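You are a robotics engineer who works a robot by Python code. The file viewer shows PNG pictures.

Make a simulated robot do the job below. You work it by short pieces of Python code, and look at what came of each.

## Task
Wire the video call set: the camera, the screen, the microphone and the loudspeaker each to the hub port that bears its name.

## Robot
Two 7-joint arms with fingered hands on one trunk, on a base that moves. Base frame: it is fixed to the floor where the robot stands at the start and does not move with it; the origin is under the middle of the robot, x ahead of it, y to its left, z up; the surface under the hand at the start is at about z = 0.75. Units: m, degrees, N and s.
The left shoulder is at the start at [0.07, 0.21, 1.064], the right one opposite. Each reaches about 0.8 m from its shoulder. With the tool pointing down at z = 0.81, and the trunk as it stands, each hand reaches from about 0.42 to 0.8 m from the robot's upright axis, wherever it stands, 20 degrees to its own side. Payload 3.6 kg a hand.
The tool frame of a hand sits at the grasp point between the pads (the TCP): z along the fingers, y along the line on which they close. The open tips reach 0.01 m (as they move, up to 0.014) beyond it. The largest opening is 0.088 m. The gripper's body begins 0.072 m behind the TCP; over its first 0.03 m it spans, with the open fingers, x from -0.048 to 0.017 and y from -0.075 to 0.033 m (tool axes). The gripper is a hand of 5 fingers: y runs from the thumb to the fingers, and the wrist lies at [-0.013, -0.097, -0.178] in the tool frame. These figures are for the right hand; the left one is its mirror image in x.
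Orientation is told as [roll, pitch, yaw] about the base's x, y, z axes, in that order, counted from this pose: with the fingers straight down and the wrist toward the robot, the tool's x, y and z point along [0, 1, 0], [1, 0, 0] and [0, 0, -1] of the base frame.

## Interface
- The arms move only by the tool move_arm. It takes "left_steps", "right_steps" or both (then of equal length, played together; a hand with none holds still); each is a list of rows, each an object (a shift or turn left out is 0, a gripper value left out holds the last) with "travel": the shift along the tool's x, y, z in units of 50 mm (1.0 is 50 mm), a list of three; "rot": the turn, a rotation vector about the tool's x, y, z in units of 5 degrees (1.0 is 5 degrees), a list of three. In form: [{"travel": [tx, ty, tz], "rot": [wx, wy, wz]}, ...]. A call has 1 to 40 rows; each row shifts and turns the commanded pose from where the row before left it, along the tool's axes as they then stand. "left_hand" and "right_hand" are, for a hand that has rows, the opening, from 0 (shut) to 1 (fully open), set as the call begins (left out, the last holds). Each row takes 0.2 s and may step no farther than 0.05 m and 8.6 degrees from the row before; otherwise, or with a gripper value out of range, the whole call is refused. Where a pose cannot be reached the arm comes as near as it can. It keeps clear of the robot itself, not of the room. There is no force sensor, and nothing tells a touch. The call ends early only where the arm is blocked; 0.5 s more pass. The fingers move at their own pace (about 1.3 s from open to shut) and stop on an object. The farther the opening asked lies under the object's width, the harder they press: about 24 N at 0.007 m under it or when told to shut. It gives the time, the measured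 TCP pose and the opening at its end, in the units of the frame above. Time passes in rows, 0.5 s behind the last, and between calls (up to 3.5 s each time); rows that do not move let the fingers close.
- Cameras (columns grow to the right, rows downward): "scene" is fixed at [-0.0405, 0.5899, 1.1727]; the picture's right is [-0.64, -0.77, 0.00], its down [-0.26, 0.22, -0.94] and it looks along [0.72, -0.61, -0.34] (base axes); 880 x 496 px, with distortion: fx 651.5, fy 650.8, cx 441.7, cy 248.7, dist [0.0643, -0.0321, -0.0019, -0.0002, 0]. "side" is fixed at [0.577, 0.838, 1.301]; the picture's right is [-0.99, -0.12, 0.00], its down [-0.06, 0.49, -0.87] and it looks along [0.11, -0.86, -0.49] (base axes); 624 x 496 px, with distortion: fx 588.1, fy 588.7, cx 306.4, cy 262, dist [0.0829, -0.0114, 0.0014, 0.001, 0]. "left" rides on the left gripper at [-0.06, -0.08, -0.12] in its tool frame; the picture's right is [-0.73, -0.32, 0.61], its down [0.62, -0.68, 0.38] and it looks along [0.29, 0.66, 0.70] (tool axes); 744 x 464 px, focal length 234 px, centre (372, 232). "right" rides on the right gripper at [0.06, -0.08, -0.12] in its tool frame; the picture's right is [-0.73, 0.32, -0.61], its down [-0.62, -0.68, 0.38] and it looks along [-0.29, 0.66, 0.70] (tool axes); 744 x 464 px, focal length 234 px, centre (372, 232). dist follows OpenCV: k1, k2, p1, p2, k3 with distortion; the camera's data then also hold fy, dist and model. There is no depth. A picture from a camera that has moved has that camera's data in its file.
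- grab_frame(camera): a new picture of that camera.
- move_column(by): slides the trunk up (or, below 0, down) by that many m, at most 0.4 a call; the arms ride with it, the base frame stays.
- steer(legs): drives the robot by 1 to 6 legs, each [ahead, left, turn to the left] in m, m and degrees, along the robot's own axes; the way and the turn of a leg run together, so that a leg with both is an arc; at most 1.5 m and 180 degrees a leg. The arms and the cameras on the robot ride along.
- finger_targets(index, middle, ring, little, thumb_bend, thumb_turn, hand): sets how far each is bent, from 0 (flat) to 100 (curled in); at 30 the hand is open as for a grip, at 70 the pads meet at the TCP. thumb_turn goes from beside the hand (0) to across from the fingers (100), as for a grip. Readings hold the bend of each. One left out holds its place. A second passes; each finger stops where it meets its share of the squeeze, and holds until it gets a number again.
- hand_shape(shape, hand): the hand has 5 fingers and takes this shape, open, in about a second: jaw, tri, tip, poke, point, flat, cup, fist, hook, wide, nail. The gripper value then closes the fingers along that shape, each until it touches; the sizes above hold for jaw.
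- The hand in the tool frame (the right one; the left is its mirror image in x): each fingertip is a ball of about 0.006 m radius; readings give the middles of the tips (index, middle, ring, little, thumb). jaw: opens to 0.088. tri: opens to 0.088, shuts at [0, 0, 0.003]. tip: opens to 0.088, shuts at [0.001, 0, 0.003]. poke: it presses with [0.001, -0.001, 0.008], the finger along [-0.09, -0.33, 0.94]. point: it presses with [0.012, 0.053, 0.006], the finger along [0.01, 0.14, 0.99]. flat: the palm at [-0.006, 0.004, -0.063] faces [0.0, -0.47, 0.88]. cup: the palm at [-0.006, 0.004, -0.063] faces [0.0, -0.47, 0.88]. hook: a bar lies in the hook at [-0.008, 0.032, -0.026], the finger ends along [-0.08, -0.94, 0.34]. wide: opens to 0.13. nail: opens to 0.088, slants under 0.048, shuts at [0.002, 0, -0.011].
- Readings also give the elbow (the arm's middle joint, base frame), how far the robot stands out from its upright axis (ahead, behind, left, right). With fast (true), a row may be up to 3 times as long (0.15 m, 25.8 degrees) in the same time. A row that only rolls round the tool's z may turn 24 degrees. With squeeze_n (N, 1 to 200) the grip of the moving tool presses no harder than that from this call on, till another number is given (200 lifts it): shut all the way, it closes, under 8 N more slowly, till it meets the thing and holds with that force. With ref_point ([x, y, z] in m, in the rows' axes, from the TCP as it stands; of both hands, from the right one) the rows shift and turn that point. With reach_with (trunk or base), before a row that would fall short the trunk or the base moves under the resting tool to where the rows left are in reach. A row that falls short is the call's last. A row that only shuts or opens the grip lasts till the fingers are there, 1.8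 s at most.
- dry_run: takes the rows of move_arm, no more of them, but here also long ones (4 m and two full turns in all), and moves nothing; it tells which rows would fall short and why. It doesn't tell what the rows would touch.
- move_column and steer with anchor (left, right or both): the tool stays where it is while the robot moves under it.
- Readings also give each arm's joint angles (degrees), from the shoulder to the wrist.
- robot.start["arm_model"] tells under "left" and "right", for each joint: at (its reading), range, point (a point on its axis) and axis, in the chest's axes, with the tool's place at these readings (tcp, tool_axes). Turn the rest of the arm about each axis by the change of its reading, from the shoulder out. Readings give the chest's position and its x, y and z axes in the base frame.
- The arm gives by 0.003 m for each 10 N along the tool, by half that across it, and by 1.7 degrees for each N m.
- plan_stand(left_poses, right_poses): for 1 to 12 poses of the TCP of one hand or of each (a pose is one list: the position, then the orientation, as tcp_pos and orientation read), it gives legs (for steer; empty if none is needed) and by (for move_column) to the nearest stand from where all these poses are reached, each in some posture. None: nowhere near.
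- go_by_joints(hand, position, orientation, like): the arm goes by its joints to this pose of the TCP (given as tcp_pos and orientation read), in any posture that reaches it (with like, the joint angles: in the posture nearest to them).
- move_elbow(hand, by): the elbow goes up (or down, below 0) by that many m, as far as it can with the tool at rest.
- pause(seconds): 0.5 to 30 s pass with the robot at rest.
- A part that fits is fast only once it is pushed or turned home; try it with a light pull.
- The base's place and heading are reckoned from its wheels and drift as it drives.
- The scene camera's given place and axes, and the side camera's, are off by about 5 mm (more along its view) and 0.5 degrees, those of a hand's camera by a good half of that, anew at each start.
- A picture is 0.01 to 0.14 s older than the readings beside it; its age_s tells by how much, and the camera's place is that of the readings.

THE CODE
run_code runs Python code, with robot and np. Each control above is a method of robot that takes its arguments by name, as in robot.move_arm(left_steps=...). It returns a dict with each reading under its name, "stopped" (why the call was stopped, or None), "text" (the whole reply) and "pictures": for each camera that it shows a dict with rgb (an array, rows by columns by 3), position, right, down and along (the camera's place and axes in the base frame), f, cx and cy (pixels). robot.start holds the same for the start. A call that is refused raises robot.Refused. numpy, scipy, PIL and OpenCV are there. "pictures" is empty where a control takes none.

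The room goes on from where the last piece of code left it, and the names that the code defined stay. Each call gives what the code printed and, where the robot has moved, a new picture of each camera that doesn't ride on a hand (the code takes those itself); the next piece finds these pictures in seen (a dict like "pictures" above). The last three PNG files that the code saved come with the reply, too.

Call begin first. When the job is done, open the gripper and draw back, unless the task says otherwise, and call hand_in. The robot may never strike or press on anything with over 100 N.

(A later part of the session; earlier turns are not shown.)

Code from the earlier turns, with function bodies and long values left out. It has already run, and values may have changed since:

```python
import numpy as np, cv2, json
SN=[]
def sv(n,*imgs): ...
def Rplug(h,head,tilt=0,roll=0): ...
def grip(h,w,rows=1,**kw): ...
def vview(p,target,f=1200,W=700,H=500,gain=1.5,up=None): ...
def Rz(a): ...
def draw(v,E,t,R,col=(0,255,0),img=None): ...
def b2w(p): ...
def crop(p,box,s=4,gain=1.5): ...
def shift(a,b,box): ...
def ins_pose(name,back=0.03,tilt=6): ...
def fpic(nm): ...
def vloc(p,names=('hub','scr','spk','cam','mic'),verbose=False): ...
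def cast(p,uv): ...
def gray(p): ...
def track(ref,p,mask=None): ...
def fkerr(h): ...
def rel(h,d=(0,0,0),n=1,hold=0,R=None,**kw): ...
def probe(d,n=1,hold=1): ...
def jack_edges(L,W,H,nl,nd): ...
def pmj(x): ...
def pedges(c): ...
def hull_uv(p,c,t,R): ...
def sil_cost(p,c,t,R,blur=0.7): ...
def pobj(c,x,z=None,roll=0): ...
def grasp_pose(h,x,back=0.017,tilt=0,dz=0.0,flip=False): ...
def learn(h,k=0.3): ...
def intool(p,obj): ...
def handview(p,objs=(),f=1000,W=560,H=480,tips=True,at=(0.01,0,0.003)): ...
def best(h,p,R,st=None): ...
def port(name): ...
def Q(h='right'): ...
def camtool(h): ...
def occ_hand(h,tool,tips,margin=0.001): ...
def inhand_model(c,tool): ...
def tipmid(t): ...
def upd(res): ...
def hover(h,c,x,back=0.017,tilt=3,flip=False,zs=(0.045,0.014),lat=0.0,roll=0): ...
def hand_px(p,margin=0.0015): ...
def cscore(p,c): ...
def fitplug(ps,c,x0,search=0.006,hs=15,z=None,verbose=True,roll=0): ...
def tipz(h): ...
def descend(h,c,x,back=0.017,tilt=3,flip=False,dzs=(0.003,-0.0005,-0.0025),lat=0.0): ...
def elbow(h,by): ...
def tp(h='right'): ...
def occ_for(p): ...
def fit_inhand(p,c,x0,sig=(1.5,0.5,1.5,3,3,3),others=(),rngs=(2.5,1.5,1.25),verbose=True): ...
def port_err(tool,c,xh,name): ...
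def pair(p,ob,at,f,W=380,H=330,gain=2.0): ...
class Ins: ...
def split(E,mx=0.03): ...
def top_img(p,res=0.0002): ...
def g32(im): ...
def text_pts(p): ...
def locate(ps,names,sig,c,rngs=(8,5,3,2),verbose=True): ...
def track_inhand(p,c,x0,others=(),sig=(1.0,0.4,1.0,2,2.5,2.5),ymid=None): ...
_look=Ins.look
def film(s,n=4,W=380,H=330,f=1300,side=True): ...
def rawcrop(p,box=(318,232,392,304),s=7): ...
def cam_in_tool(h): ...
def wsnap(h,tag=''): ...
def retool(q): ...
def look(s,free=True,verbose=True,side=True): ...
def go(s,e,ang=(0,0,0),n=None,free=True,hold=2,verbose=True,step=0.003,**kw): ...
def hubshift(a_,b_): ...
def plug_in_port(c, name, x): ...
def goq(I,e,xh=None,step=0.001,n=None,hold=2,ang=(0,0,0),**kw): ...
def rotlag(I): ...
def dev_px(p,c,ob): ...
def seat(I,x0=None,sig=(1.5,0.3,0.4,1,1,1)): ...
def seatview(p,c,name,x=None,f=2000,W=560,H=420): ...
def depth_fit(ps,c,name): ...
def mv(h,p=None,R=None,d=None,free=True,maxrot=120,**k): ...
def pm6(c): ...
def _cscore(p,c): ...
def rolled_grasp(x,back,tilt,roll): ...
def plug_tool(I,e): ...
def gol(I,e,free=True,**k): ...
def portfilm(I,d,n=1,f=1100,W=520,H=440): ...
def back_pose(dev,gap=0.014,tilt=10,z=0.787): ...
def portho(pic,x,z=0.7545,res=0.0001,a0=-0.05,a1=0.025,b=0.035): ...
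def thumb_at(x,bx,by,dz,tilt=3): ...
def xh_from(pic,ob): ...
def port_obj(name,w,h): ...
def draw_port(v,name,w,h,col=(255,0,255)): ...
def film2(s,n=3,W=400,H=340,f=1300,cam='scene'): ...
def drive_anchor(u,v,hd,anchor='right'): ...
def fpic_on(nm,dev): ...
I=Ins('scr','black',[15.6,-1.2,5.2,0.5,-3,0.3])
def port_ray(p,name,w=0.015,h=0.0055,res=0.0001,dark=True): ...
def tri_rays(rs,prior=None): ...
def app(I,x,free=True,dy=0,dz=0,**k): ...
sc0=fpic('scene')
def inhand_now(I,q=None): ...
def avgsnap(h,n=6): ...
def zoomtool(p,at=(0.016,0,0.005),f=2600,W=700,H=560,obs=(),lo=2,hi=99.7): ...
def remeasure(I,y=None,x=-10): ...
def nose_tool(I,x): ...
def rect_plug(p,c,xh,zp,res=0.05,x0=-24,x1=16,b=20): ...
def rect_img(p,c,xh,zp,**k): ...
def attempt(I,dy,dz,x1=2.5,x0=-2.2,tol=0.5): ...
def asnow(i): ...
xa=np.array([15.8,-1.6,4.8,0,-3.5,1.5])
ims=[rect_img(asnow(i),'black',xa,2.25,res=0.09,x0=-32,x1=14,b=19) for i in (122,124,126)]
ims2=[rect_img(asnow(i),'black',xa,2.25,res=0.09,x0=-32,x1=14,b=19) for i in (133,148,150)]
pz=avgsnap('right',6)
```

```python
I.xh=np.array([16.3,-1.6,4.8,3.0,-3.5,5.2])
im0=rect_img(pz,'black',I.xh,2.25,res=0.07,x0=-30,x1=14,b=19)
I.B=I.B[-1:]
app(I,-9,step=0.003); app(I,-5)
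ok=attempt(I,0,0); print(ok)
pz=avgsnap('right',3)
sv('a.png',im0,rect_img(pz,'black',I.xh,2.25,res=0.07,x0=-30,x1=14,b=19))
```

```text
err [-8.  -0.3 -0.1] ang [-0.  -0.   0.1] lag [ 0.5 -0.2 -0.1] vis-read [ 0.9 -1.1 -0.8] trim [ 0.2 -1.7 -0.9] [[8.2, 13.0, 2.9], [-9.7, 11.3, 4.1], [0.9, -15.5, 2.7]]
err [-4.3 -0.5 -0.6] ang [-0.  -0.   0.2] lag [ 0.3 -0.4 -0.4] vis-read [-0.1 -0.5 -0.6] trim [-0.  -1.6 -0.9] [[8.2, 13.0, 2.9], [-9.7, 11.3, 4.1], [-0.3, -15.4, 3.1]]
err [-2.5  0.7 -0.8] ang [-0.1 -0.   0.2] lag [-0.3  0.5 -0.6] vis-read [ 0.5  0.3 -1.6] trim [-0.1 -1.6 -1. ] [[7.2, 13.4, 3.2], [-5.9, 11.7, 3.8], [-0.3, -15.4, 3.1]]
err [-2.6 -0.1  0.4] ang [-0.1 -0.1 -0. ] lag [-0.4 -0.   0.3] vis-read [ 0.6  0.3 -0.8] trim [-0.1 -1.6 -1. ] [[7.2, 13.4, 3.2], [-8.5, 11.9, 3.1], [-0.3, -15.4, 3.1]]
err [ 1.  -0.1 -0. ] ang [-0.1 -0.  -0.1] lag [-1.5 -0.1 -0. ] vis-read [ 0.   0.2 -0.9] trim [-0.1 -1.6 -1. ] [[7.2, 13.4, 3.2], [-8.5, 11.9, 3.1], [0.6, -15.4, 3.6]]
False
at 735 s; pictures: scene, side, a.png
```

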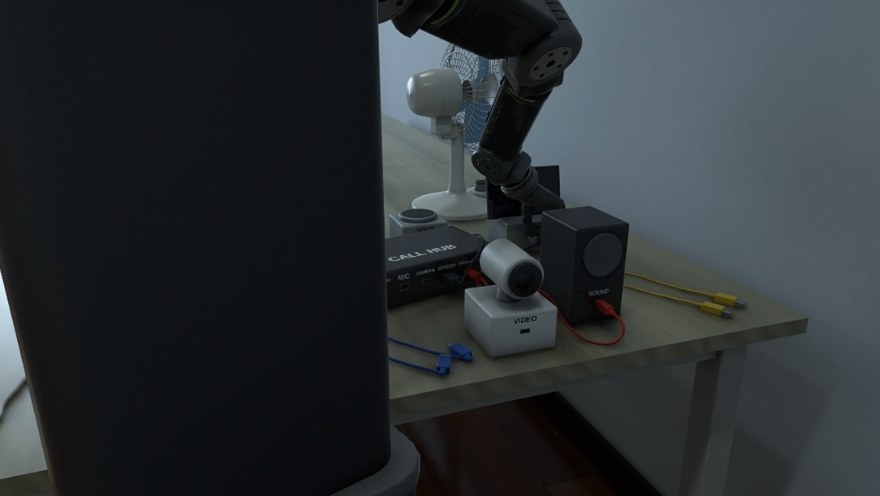

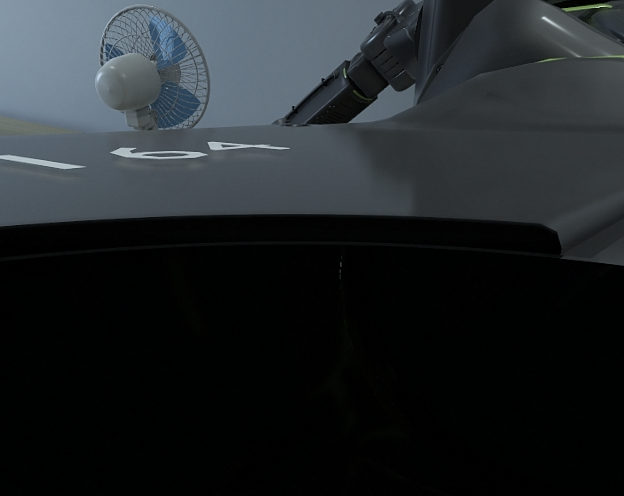

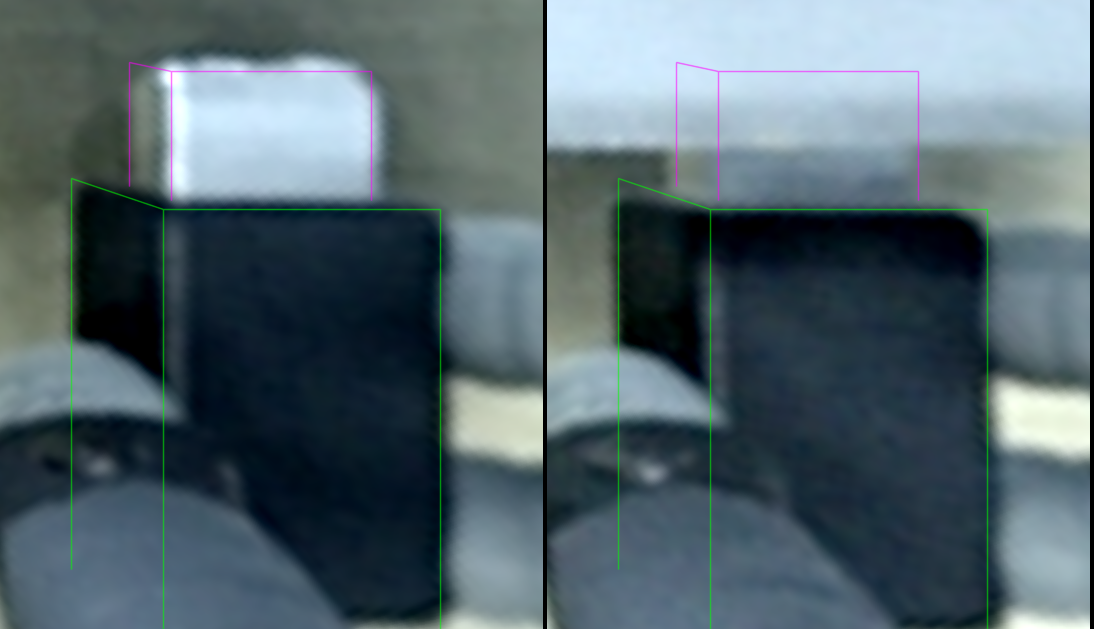

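```python
for i in range(80,106):
    s_=SN[i]; print(i,s_['cam'][0],b2w(s_['position']).round(2),s_.get('t'),end=' ; ')
```

```text
80 r [0.52 0.38 0.9 ] 315.8 ; 81 r [0.52 0.38 0.89] 317.1 ; 82 r [0.52 0.38 0.95] 320.2 ; 83 r [0.64 0.32 0.93] 330.9 ; 84 r [0.64 0.32 0.89] 333.8 ; 85 r [0.64 0.32 0.89] 335.5 ; 86 r [0.64 0.32 0.9 ] 336.4 ; 87 r [0.64 0.32 0.9 ] 339.4 ; 88 r [0.64 0.32 0.9 ] 347.4 ; 89 r [0.67 0.25 0.92] 361.7 ; 90 r [0.65 0.22 0.97] 423.8 ; 91 r [0.65 0.21 0.96] 443.3 ; 92 r [0.56 0.42 0.99] 447.8 ; 93 r [0.59 0.44 0.93] 449.2 ; 94 r [0.69 0.42 0.93] 452.7 ; 95 r [0.55 0.5  0.87] 460.8 ; 96 r [0.55 0.5  0.87] 462.1 ; 97 r [0.55 0.5  0.89] 463.3 ; 98 r [0.58 0.49 0.91] 465.3 ; 99 r [0.67 0.28 0.98] 515.5 ; 100 r [0.64 0.24 0.97] 518.0 ; 101 r [0.61 0.41 1.02] 521.5 ; 102 r [0.62 0.51 1.07] 524.3 ; 103 r [0.6  0.4  1.07] 526.4 ; 104 r [0.68 0.55 0.93] 531.4 ; 105 r [0.7  0.54 0.9 ] 533.1 ;
at 735 s; pictures: none, as the robot has not moved
```

```python
xk1=np.array([13.5,-1.5,5.0,-5,-5,0])
ims=[rect_img(asnow(i),'black',xk1,2.25,res=0.08,x0=-30,x1=14,b=18) for i in (96,97,98)]
sv('a.png',*ims)
sv('b.png',SN[93]['rgb'],SN[94]['rgb'])
```

```text
at 735 s; pictures: a.png, b.png
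```

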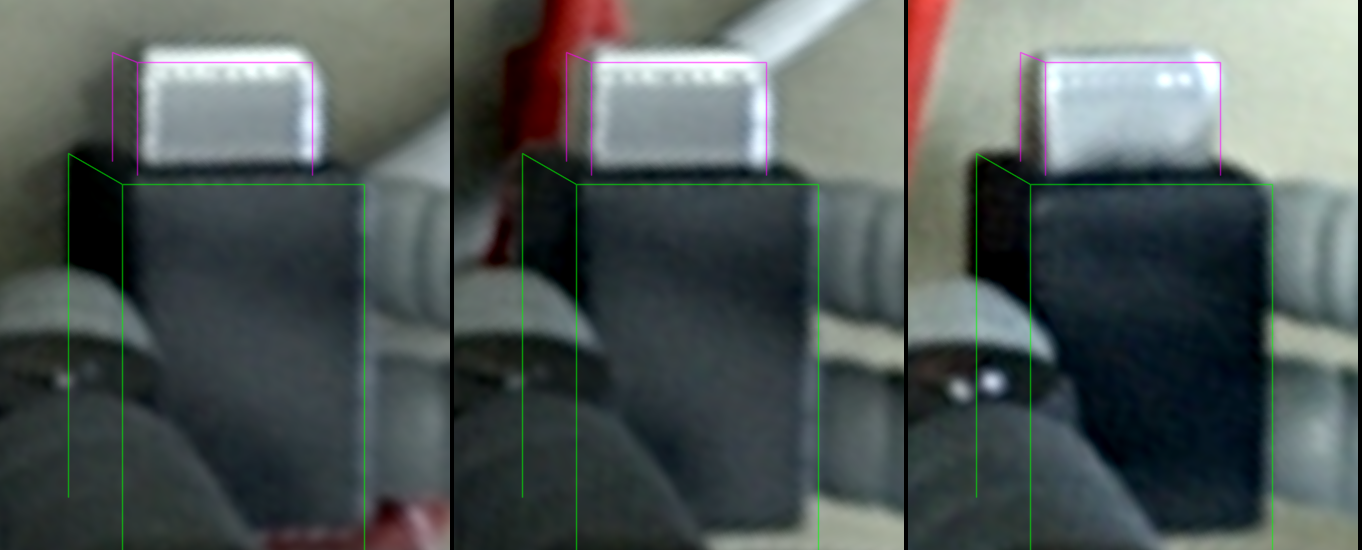

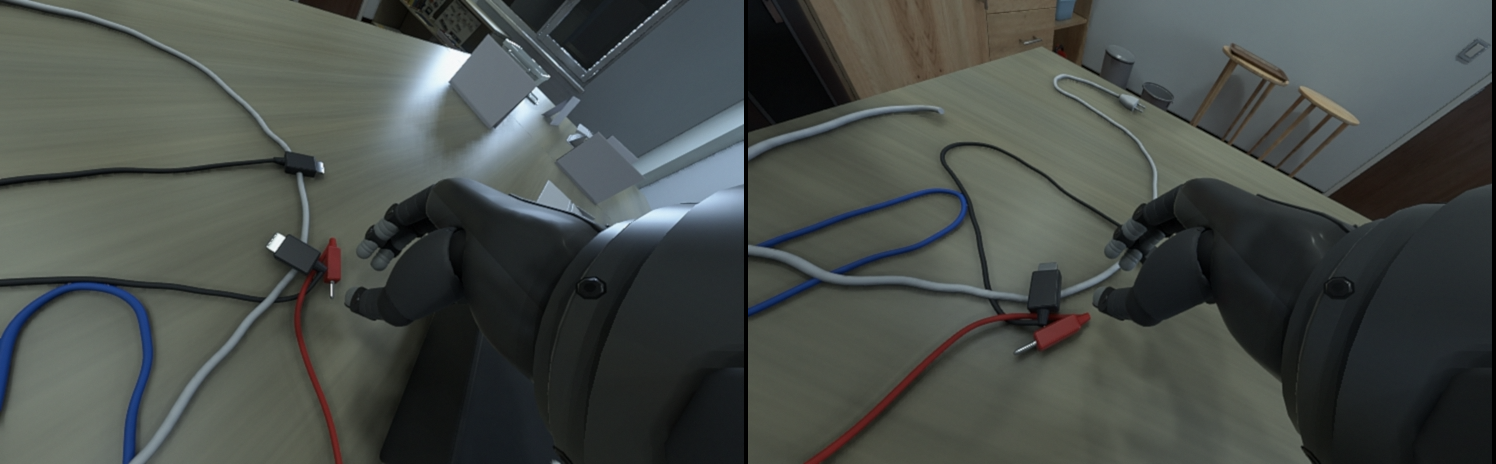

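```python
from scipy.ndimage import gaussian_filter1d
def edge_at(prof,ax,lo,hi,sign):
    d=np.gradient(gaussian_filter1d(np.log(prof+3),4))*sign; m=(ax>lo)&(ax<hi); i=np.argmax(np.where(m,d,-1e9)); return float(ax[i])
def kmeas(p,xh):
    im,xs,ys,C=rect_plug(p,'black',xh,2.25,x0=-32,x1=12,b=18); g=im.mean(2)
    fl=edge_at(g[:,(ys>1)&(ys<6)].mean(1),xs,-3.5,3,-1); fr=edge_at(g[:,(ys<-1)&(ys>-6)].mean(1),xs,-3.5,3,-1)
    near=edge_at(g[(xs<-2)&(xs>-6)].mean(0),ys,10,17,-1); far1=edge_at(g[(xs<-3)&(xs>-9)].mean(0),ys,-15,-9,1); far2=edge_at(g[(xs<-19)&(xs>-26)].mean(0),ys,-15,-9,1)
    return np.array([(fl+fr)/2,(near+far1)/2,np.degrees((far2-far1)/16.5),near-far1])
def attempt(I,dy,dz,x1=1.9,x0=-2.0,tol=0.45):
    for k in range(3):
        goq(I,[x0+0.15*(k%2),dy,dz],n=2 if k==0 else 1); q=_look(I,True,False); e0=I.e-I.trim; I.B=I.B[-4:]
        if abs(e0[1]-dy)<tol and abs(e0[2]-dz)<tol: break
    m0=kmeas(q,I.xh)
    goq(I,[x1,dy,dz],step=0.0013); q=_look(I,False,False); e1=I.e-I.trim; m1=kmeas(q,I.xh); I.hist.append((q,I.xh.copy(),None))
    dep=e1[0]+m1[0]-m0[0]
    print('aim',(dy,dz),'pre',e0.round(1),'post',e1.round(1),'plug',m0.round(1),'->',m1.round(1),'DEPTH',round(dep,1)); return dep
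print(kmeas(asnow(len(SN)-2),I.xh).round(1),kmeas(pz,I.xh).round(1))
for dy,dz in ((0,0.9),(0,-0.9),(-0.9,0),(0.9,0)):
    dep=attempt(I,dy,dz)
    if dep>1.1: break
```

```text
[-0.1  1.  -1.9 25.6] [-0.9  1.3 -3.5 25.9]
aim (0, 0.9) pre [-1.6  0.3  0.7] post [ 1.2 -0.1  1.8] plug [-0.1  1.2 -3.  25.8] -> [-1.1  1.5 -4.3 25.7] DEPTH 0.2
aim (0, -0.9) pre [-0.8 -0.2 -0.9] post [ 0.9 -0.3  0.2] plug [-0.2  1.2 -2.8 25.9] -> [-0.8  1.  -2.6 25.9] DEPTH 0.3
aim (-0.9, 0) pre [-2.6 -0.7  0.3] post [ 1.2 -1.3 -0.1] plug [-0.3  1.1 -2.8 26. ] -> [-1.2  1.2 -3.5 25.9] DEPTH 0.3
aim (0.9, 0) pre [-1.7  1.2 -0.8] post [ 1.2  0.8 -0.5] plug [-0.5  0.9 -2.8 26. ] -> [-1.1  1.1 -3.8 25.8] DEPTH 0.6
at 748 s; pictures: scene, side
```

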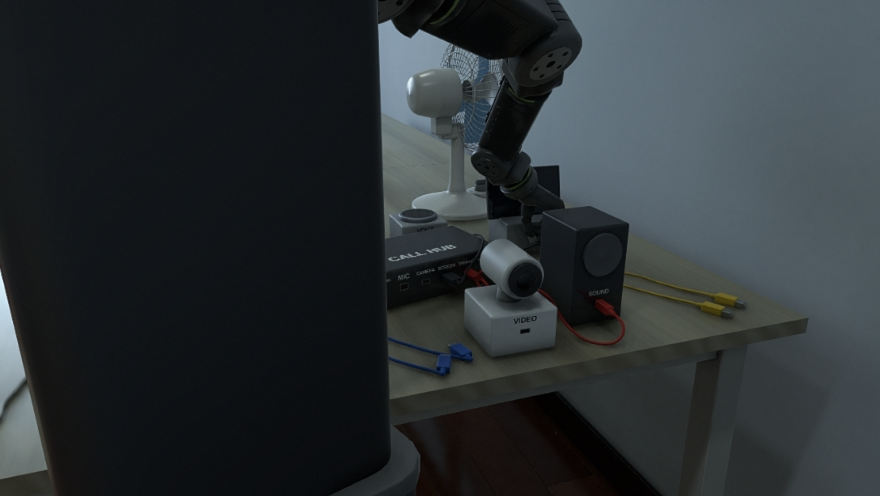

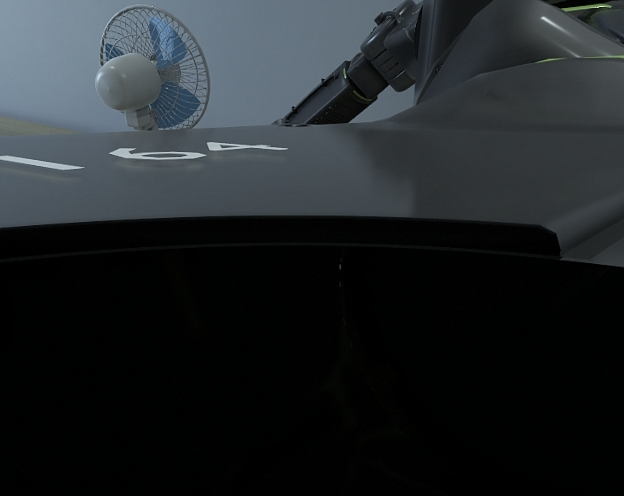

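```python
goq(I,[-3,0,0],n=2)
attempt(I,0,7,x1=1.6,x0=-3); goq(I,[-3,0,7],n=2)
attempt(I,0,-6,x1=1.6,x0=-3); goq(I,[-3,0,-6],n=2)
attempt(I,5,0,x1=1.6,x0=-3); goq(I,[-3,5,0],n=2)
```

```text
aim (0, 7) pre [-3.9  0.1  6.9] post [1.  0.6 8.5] plug [-0.5  0.9 -3.  25.9] -> [-0.7  1.  -3.5 25.8] DEPTH 0.9
aim (0, -6) pre [-3.3 -0.  -6.2] post [ 1.2  0.  -6. ] plug [-0.3  0.9 -2.3 26. ] -> [-1.1  1.  -3.3 25.8] DEPTH 0.4
aim (5, 0) pre [-3.6  5.7  0.2] post [0.9 5.2 0.1] plug [-0.6  1.  -3.1 25.9] -> [-0.9  1.5 -4.2 25.8] DEPTH 0.5
at 761 s; pictures: scene, side
```

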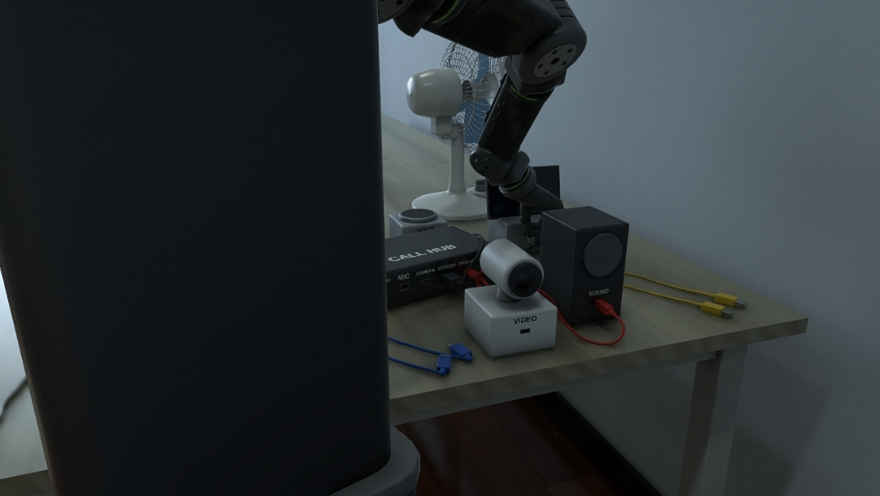

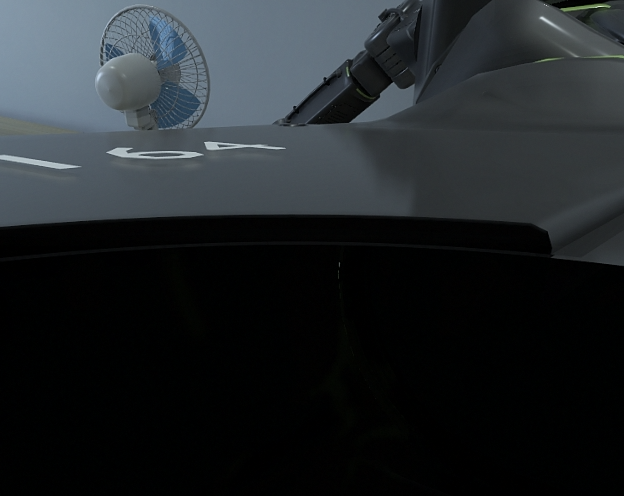

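```python
def probe_yaw(I,dy,dz,ang,x0=-4.0,x1=0.6):
    goq(I,[x0,dy,dz],ang=ang,n=2); q=_look(I,True,False); e0=I.e-I.trim; I.B=I.B[-4:]; m0=kmeas(q,I.xh)
    goq(I,[x1,dy,dz],ang=ang,step=0.0013); q=_look(I,False,False); e1=I.e-I.trim; m1=kmeas(q,I.xh); I.hist.append((q,I.xh.copy(),None))
    dep=e1[0]+m1[0]
    print('aim',(dy,dz),'pre',e0.round(1),'post',e1.round(1),'plug',m0.round(1),'->',m1.round(1),'ABS DEPTH',round(dep,1))
    goq(I,[x0,dy,dz],ang=ang,n=2,hold=0); return dep
goq(I,[-5,3.5,0],ang=(0,0,8),n=3); goq(I,[-5,3.5,0],ang=(0,0,15),n=3)
for dz in (0,1.0,-1.0,2.0,-2.0):
    probe_yaw(I,3.5,dz,(0,0,15))
sv('a.png',*[zoomtool(q,at=(0.024,0,0.006),f=1700,W=300,H=400)[0] for q,_,_ in I.hist[-5:]])
```

```text
aim (3.5, 0) pre [-4.   4.8 -0.3] post [0.3 2.9 0.3] plug [ 0.2  0.6 -1.4 26.1] -> [-1.   1.1 -3.  26.1] ABS DEPTH -0.7
aim (3.5, 1.0) pre [-2.9  2.8  1.2] post [0.6 3.4 1.1] plug [ 0.   1.  -2.6 25.9] -> [-0.3  0.7 -1.  26.1] ABS DEPTH 0.4
aim (3.5, -1.0) pre [-3.2  2.7 -1.5] post [-1.   3.6 -0.8] plug [ 0.1  1.  -2.3 26.1] -> [-0.6  1.1 -3.  25.9] ABS DEPTH -1.6
aim (3.5, 2.0) pre [-4.   3.5  2.2] post [-0.6  2.4  2. ] plug [-0.2  1.  -2.1 26.2] -> [-0.3  1.  -2.4 26.1] ABS DEPTH -0.8
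aim (3.5, -2.0) pre [-4.3  4.1 -1.3] post [-0.7  3.6 -1.5] plug [-0.2  1.  -2.4 26.1] -> [-0.8  1.3 -3.3 26.2] ABS DEPTH -1.5
at 778 s; pictures: scene, side, a.png
```

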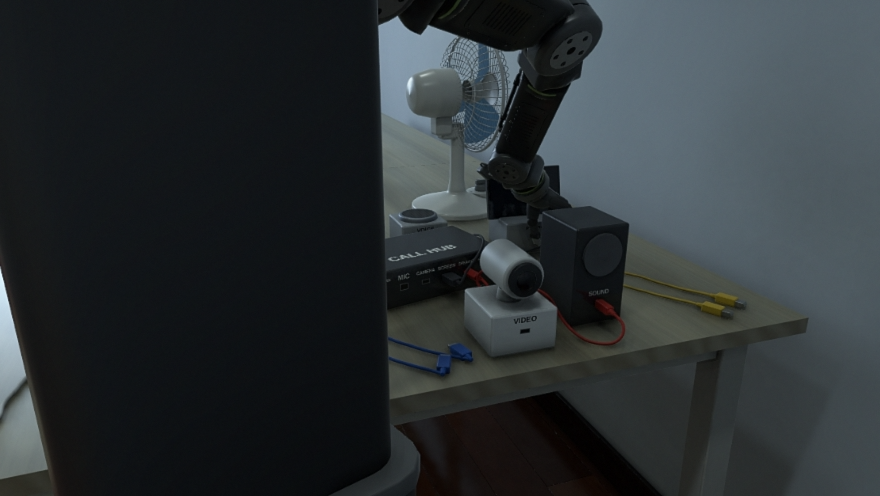

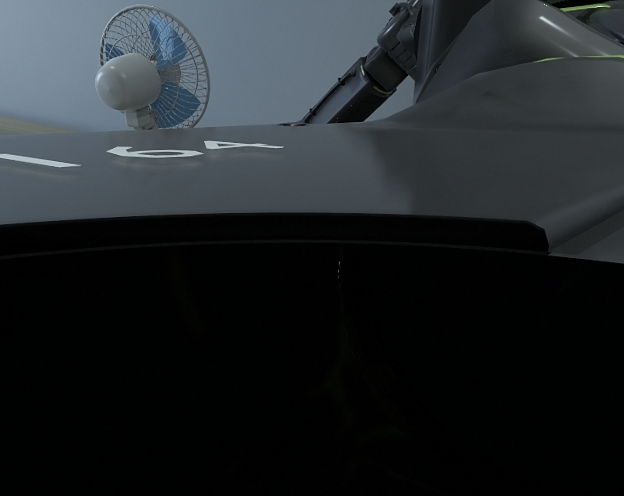

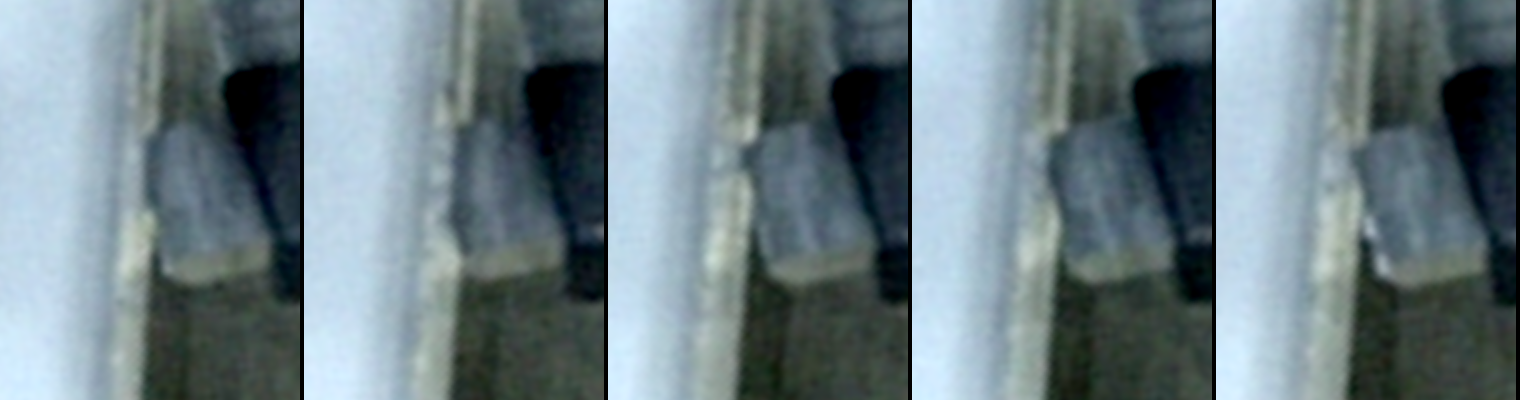

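```python
goq(I,[-4,1,1],ang=(0,0,7),n=3); goq(I,[-3,1,1],n=3); _look(I,True,False); I.B=I.B[-1:]
for dy,dz in ((1.1,1.05),(2.0,1.05),(-1.0,1.05),(0.4,1.05),(-2,1.05)):
    dep=attempt(I,dy,dz,x1=2.2)
    if dep>1.4: break
```

```text
aim (1.1, 1.05) pre [-1.8  0.7  1. ] post [1.6 1.2 1.7] plug [-0.3  1.1 -2.6 25.9] -> [-1.   0.9 -1.4 26.2] DEPTH 0.9
aim (2.0, 1.05) pre [-1.8  2.3  1.1] post [1.2 1.8 1.2] plug [-0.3  1.1 -2.1 26. ] -> [-1.3  0.9 -1.9 26.1] DEPTH 0.3
aim (-1.0, 1.05) pre [-2.2 -0.6  0.7] post [ 0.8 -1.7  1.7] plug [-0.5  1.  -1.9 26.2] -> [-1.2  1.2 -3.1 26.1] DEPTH 0.2
aim (0.4, 1.05) pre [-2.   1.4  0.4] post [ 1.6 -0.5  2.5] plug [-0.3  0.8 -1.2 26.1] -> [-1.4  1.2 -4.3 25.8] DEPTH 0.5
aim (-2, 1.05) pre [-2.1 -2.7  0.9] post [ 0.9 -2.8  1.2] plug [-0.1  0.9 -1.2 26.2] -> [-1.   1.  -2.1 26.1] DEPTH -0.0
at 797 s; pictures: scene, side
```

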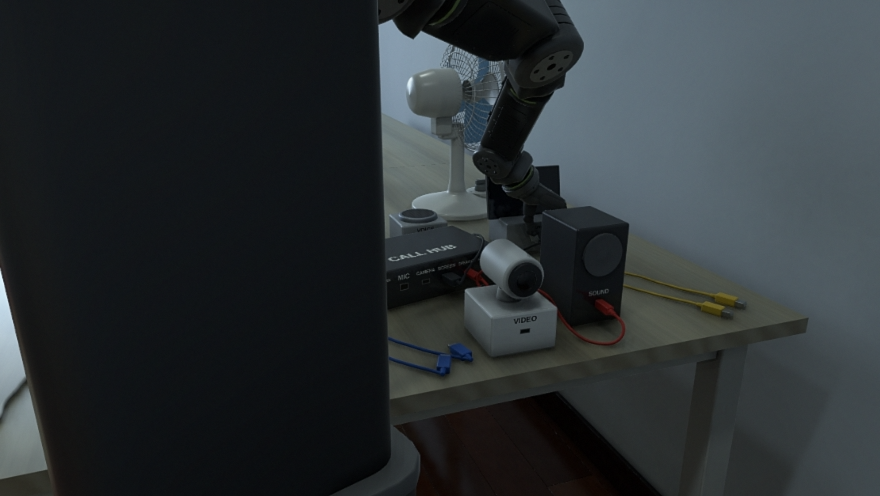

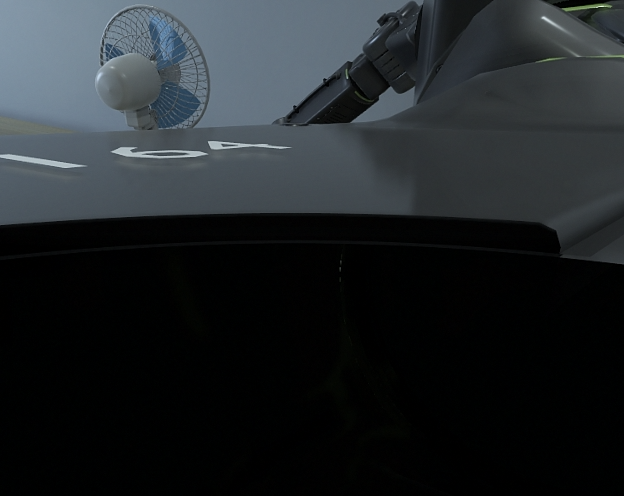

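```python
def stepk(I,e,ang=(0,0,0),n=2,meas=kmeas):
    goq(I,e,ang=ang,n=n); q=_look(I,False,False); e1=I.e-I.trim; m1=meas(q,I.xh); I.hist.append((q,I.xh.copy(),None))
    print('cmd',e,ang,'at',e1.round(1),'lag',I.lag.round(1),'plug',m1.round(1),'ABS DEPTH',round(e1[0]+m1[0],1)); return e1[0]+m1[0]
goq(I,[-4,0,1],n=2); goq(I,[-4,2.5,1.05],ang=(0,0,12),n=4)
for k in range(5):
    goq(I,[-3.3,2.8,1.05],ang=(0,0,12),n=2); _look(I,True,False); I.B=I.B[-4:]
    dep=stepk(I,[0.8,2.8,1.05],(0,0,12),n=3)
    if dep>-0.2: break
if dep>-0.2:
    stepk(I,[0.8,1.2,1.05],(0,0,12))
    stepk(I,[1.2,-0.2,1.05],(0,0,9))
    stepk(I,[2.0,-0.2,1.05],(0,0,4))
    stepk(I,[3.2,0.2,1.05],(0,0,0))
sv('a.png',*[zoomtool(q,at=(0.02,0,0.006),f=1500,W=300,H=400)[0] for q,_,_ in I.hist[-5:]])
```

```text
cmd [0.8, 2.8, 1.05] (0, 0, 12) at [0.5 2.6 1.1] lag [-0.3 -0.1  0.1] plug [-0.6  0.6 -0.3 26.3] ABS DEPTH -0.0
cmd [0.8, 1.2, 1.05] (0, 0, 12) at [2.4 1.6 0.4] lag [ 1.6  0.4 -0.6] plug [-0.6  0.5  0.3 26.4] ABS DEPTH 1.8
cmd [1.2, -0.2, 1.05] (0, 0, 9) at [2.2 0.1 1.2] lag [0.9 0.3 0.1] plug [-1.   1.3 -2.6 26.3] ABS DEPTH 1.2
cmd [2.0, -0.2, 1.05] (0, 0, 4) at [ 2.  -0.2  1.3] lag [0.  0.  0.2] plug [-0.9  1.3 -2.3 26.3] ABS DEPTH 1.1
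cmd [3.2, 0.2, 1.05] (0, 0, 0) at [ 2.7 -0.3  2. ] lag [-0.5 -0.5  1. ] plug [-1.1  1.6 -3.8 26.1] ABS DEPTH 1.6
at 805 s; pictures: scene, side, a.png
```

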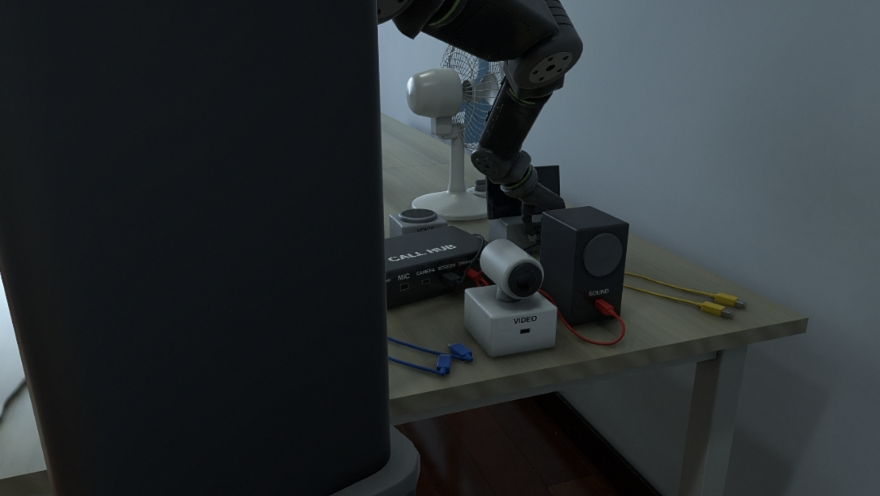

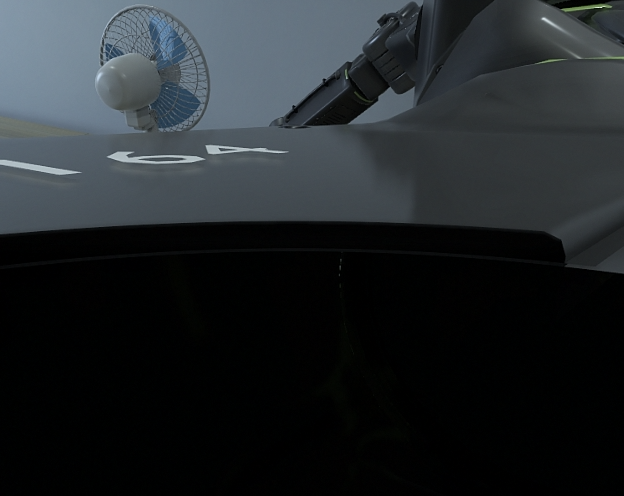

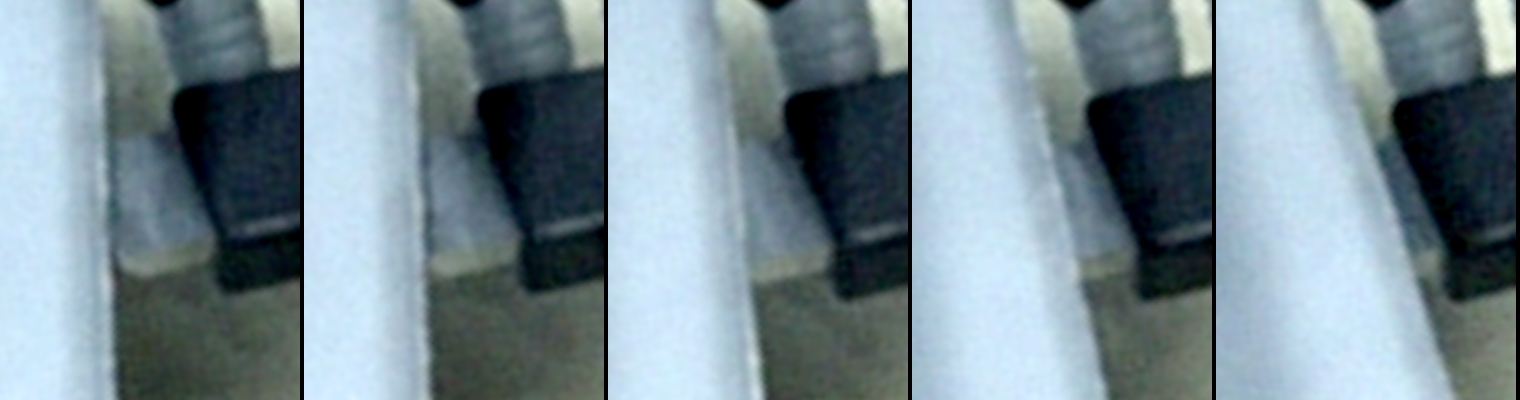

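```python
stepk(I,[3.5,0.9,0.7]); stepk(I,[5.5,0.9,0.7]); stepk(I,[7,0.9,0.7])
print(shift(sc0,fpic('scene'),(486,215,520,245)))
sv('a.png',*[zoomtool(q,at=(0.01,0,0.006),f=1300,W=400,H=400)[0] for q,_,_ in I.hist[-3:]])
```

```text
cmd [3.5, 0.9, 0.7] (0, 0, 0) at [2.7 0.6 1.7] lag [-0.8 -0.3  1. ] plug [-0.9  1.2 -0.3 26.4] ABS DEPTH 1.8
cmd [5.5, 0.9, 0.7] (0, 0, 0) at [3.6 0.6 1.8] lag [-1.9 -0.2  1.2] plug [-0.3  1.4 -1.7 26.2] ABS DEPTH 3.3
cmd [7, 0.9, 0.7] (0, 0, 0) at [4.8 0.2 1.4] lag [-2.2 -0.7  0.7] plug [-0.7  1.4 -2.8 26. ] ABS DEPTH 4.1
(array([-0.08, -0.02], dtype=float32), 0.997)
at 808 s; pictures: scene, side, a.png
```

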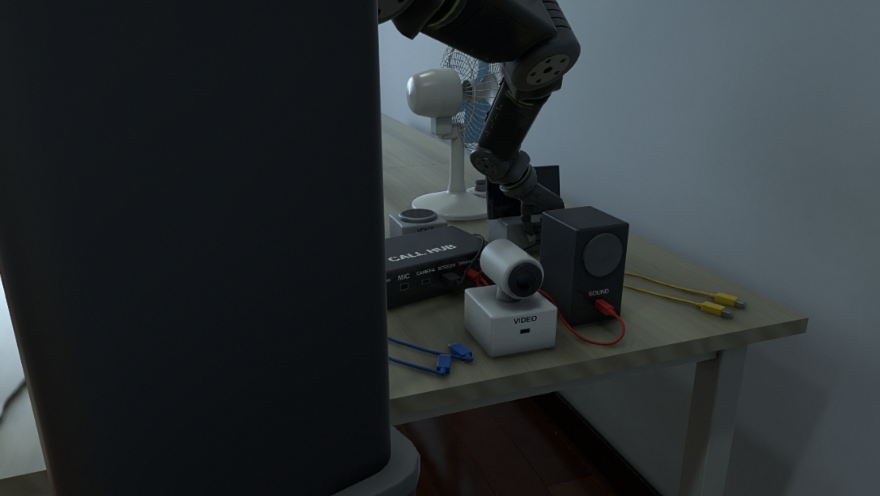

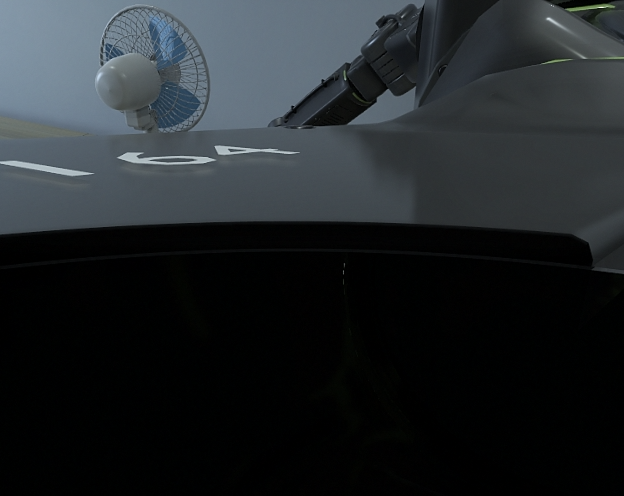

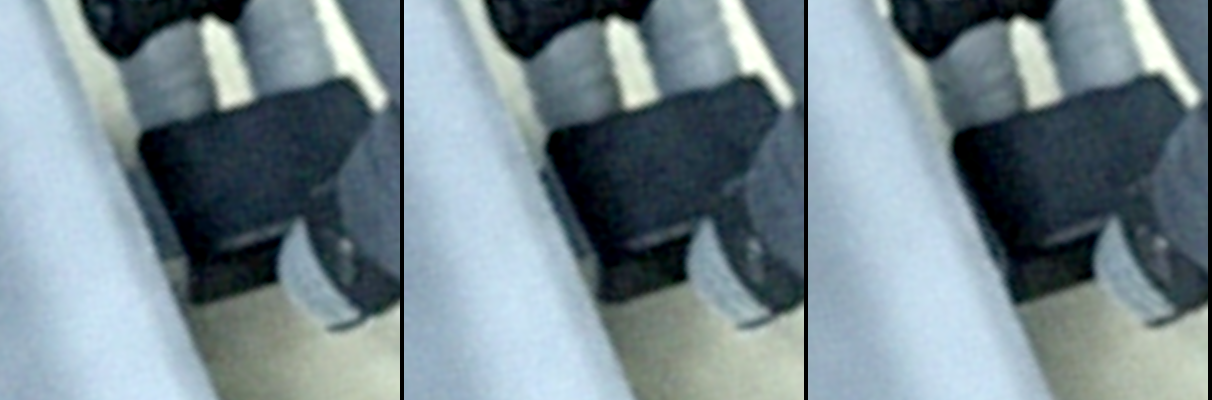

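```python
goq(I,[5.3,0.7,1.0],n=2)
grip('right',0.028)
I.trim=I.trim+[0,0.2,0.3]
gol(I,[4.2,0,0],xh=[16.8,-1.5,3.0,0,-8,0],step=0.002); I.B=I.B[-2:]
gol(I,[4.3,0,0],n=1); print((I.e-I.trim).round(1)); I.clear()
PORTOFF={'scr':I.trim.copy()}
def portfilm(I,d,n=1,f=1100,W=520,H=440):
    ims=[]
    for q,xh,sd_ in I.hist[-n:]:
        o=PORTOFF.get(I.name,np.zeros(3)); ob=plug_in_port(I.c,I.name,[d+o[0],o[1],o[2],0,0,0]); at=ob[1]-ob[2]@[0.016,0,0]; col=[]
        for p_,ff,HH in ((q,f,H),(sd_,4500,260)):
            if p_ is None: continue
            v=vview(p_,at,ff,W,HH,2.2); raw=v['rgb'].copy(); draw(v,*ob); col.append(cv2.addWeighted(raw,0.55,v['rgb'],0.45,0))
        ims.append(np.vstack(col))
    return ims
sv('a.png',*portfilm(I,4.2,2,W=500,H=420,f=1300))
```

```text
right width 0.0265 bend [58.0, 57.0, 96.0, 97.0, 58.0, 100.0] 
   tips mm [[7.5, 18.1, 2.9], [-7.1, 21.0, 4.0], [-20.6, -5.9, -46.7], [-30.2, -7.5, -52.2], [1.2, -19.4, 2.9]]
tip [ 4.79 -1.28 -1.04] ang [-0.1 -0.1 -0.3] lag [ 0.6  0.2 -0.3] vis-read [ 0.7 -0.6 -1.2] tips [[7.5, 18.1, 2.9], [-7.1, 21.0, 4.0], [1.2, -19.4, 2.9]]
tip [ 3.75 -1.85 -1.25] ang [-0.2 -0.1  0.1] lag [-0.3 -0.3 -0.4] vis-read [ 0.3  0.  -0.8] tips [[7.5, 18.1, 2.9], [-7.1, 21.0, 4.0], [1.2, -19.4, 2.9]]
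[ 3.9 -0.4 -0.5]
scr-index 8, panel-hcam 11
at 813 s; pictures: scene, side, a.png
```

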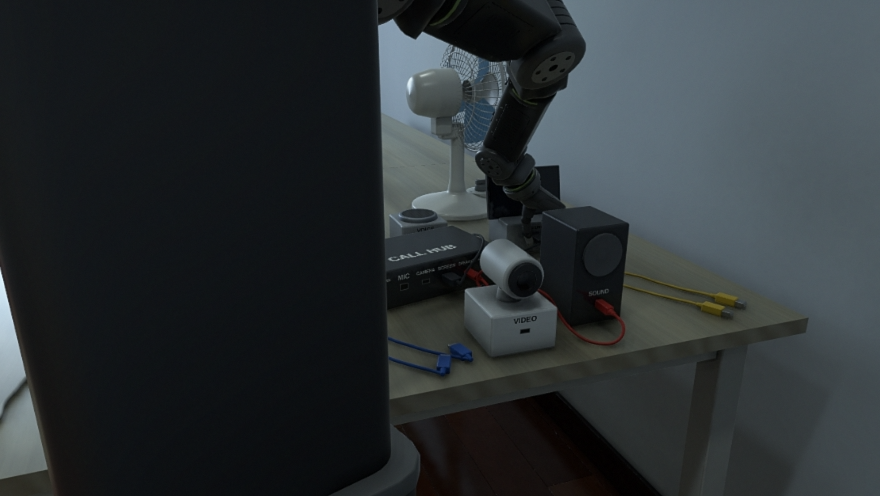

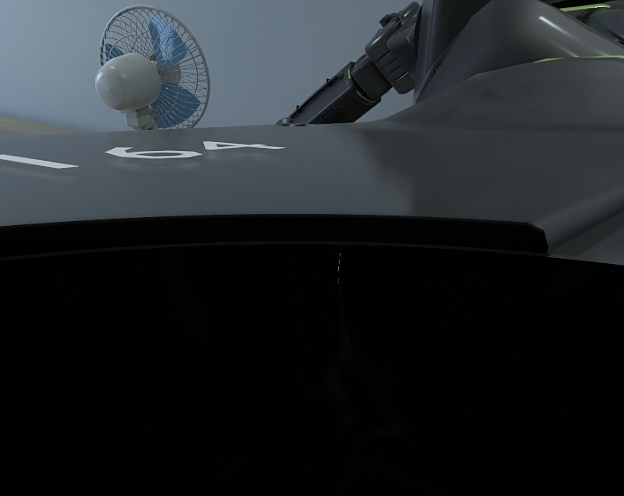

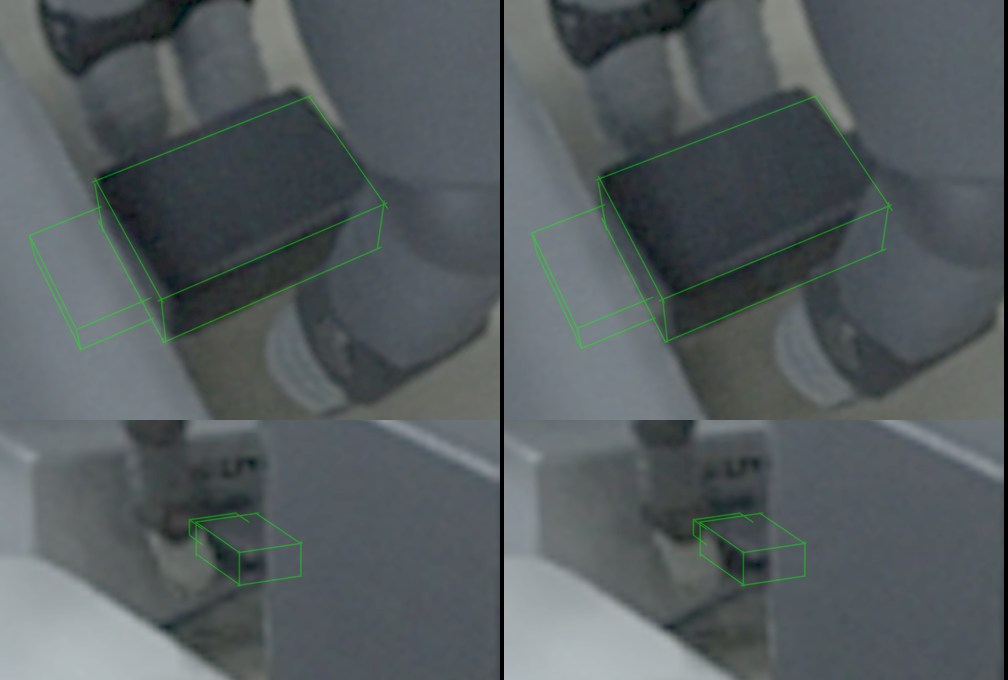

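```python
grip('right',0,squeeze_n=18)
SBS=(486,215,520,245)
for x_ in (7,9,11,12.5,14):
    gol(I,[x_,0,0],free=False,n=2); sh=shift(sc0,I.hist[-1][2],SBS)[0]; print('   err',(I.e-I.trim).round(1),'scr shift px',sh)
    if I.lag[0]<-6.5 or abs(sh[0])>0.8: break
sv('a.png',*portfilm(I,8.3,3,W=400,H=380,f=1100))
```

```text
right width 0.0145 bend [64.0, 63.0, 98.0, 100.0, 63.0, 100.0] 
   tips mm [[7.5, 14.1, 3.6], [-7.7, 13.7, 3.5], [-20.9, -5.8, -50.7], [-30.2, -6.8, -56.1], [0.2, -15.1, 2.5]]
tip [ 4.98 -2.63 -1.14] ang [-0.2  0.1  0.1] lag [-1.9 -1.3 -0.4] vis-read [ 0.8 -0.7 -0.3] tips [[7.5, 14.1, 3.6], [-7.7, 13.7, 3.5], [-1.5, -14.3, 1.7]]
   err [ 5.1 -1.2 -0.4] scr shift px [-0.03 -0.02]
tip [ 6.93 -3.12 -0.64] ang [-0.   0.2  0.1] lag [-1.9 -1.7  0.2] vis-read [ 0.2  0.5 -1.2] tips [[7.5, 14.1, 3.6], [-7.7, 14.4, 4.2], [-3.3, -14.1, 2.4]]
   err [ 7.1 -1.7  0.1] scr shift px [-0.03  0.01]
tip [ 8.36 -2.36 -0.71] ang [0.1 0.3 0.2] lag [-2.5 -1.   0.1] vis-read [ 1.   0.3 -1. ] tips [[7.5, 14.1, 3.6], [-7.7, 14.4, 4.2], [-1.7, -14.5, 1.5]]
   err [ 8.5 -1.  -0. ] scr shift px [-0.02  0.02]
tip [ 8.67 -2.65 -0.32] ang [0.1 0.3 0.2] lag [-3.7 -1.3  0.5] vis-read [ 1.   0.4 -1. ] tips [[7.5, 14.1, 3.6], [-7.4, 13.3, 3.7], [-1.6, -13.5, 1.6]]
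   err [ 8.8 -1.2  0.4] scr shift px [0.02 0.02]
tip [ 9.19 -2.42 -0.51] ang [-0.   0.4  0.2] lag [-4.7 -1.1  0.4] vis-read [ 0.6 -0.2 -1. ] tips [[7.5, 14.1, 3.6], [-7.4, 13.3, 3.7], [-1.6, -13.5, 1.6]]
   err [ 9.3 -1.   0.2] scr shift px [-0.01  0.  ]
at 820 s; pictures: scene, side, a.png
```

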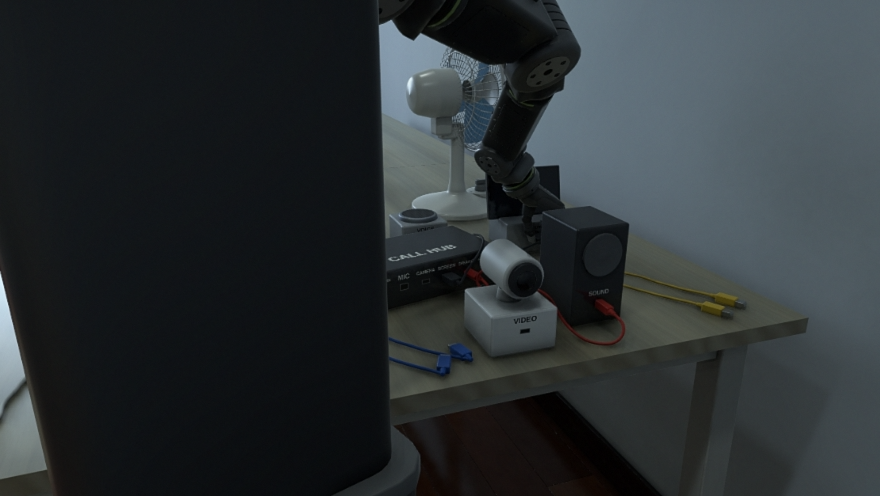

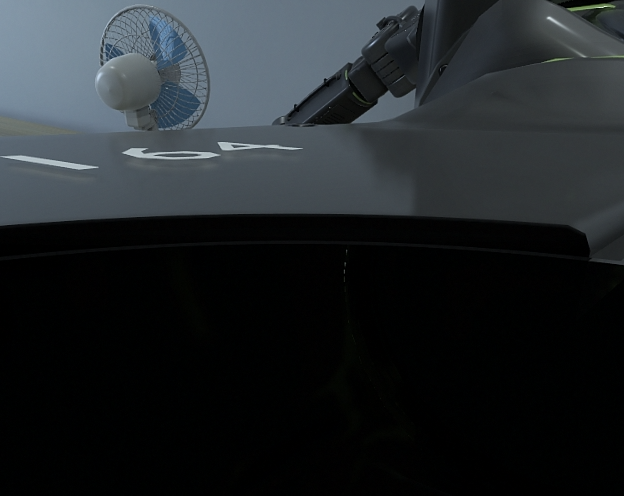

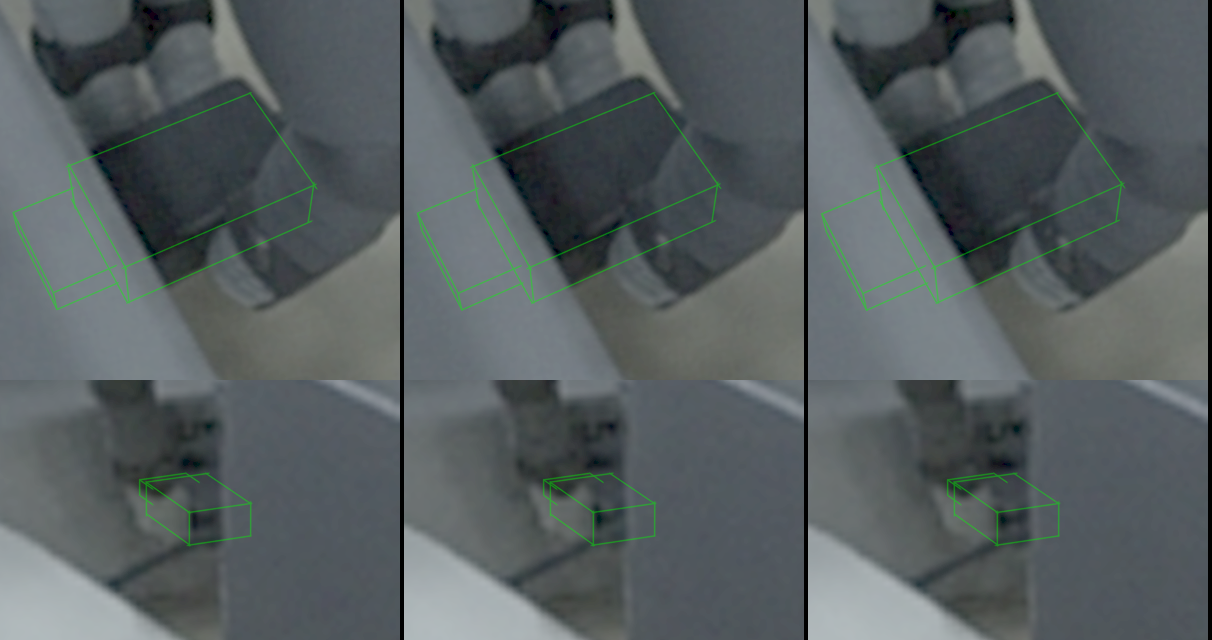

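```python
for e_ in ([13,1.8,-0.8],[15.3,2.2,-1.0]):
    gol(I,e_,free=False,n=2); sh=shift(sc0,I.hist[-1][2],SBS)[0]; print('   err',(I.e-I.trim).round(1),'scr shift px',sh)
ims=portfilm(I,8.3,2,W=400,H=380,f=1100)
goq(I,[10,0.8,0],n=2)
grip('right',0.029)
rel('right',Rz(-4)@[-0.004,0,0.022],n=5)
mv('right',d=[-0.03,0,0.005],R=Rplug('right',5,12),step=0.01)
pv=vloc(avgsnap('right',4),('scr',))
sv('a.png',*ims); sv('b.png',seatview(pv,'black','scr',x=[8.3,-1.4,-0.7,0,0,0],f=2000))
```

```text
tip [ 9.21 -0.68 -0.96] ang [0.  0.3 0.2] lag [-3.7 -1.2  0.7] vis-read [-0.2  0.6 -0.6] tips [[8.4, 12.6, 3.1], [-6.1, 13.4, 3.3], [1.1, -15.2, 3.5]]
   err [ 9.3  0.7 -0.3] scr shift px [ 0.   -0.01]
tip [10.27 -0.65 -0.84] ang [-0.1  0.3 -0. ] lag [-4.9 -1.4  1. ] vis-read [ 0.9 -0.7 -0.4] tips [[7.0, 12.7, 3.2], [-8.0, 12.7, 2.7], [0.1, -15.4, 2.5]]
   err [10.4  0.8 -0.1] scr shift px [ 0.02 -0.01]
right width 0.028 bend [57.0, 57.0, 96.0, 97.0, 58.0, 100.0] 
   tips mm [[8.4, 19.9, 3.0], [-8.3, 19.8, 3.1], [-21.6, -4.9, -47.9], [-30.5, -6.8, -53.4], [0.0, -22.0, 3.0]]
right at [ 0.7465 -0.0194  0.8114] hd 5.0 err [-0.2 -1.2 -2.1] [-0.1  0.4 -0. ] marg 38 |
at 827 s; pictures: scene, side, a.png, b.png
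```

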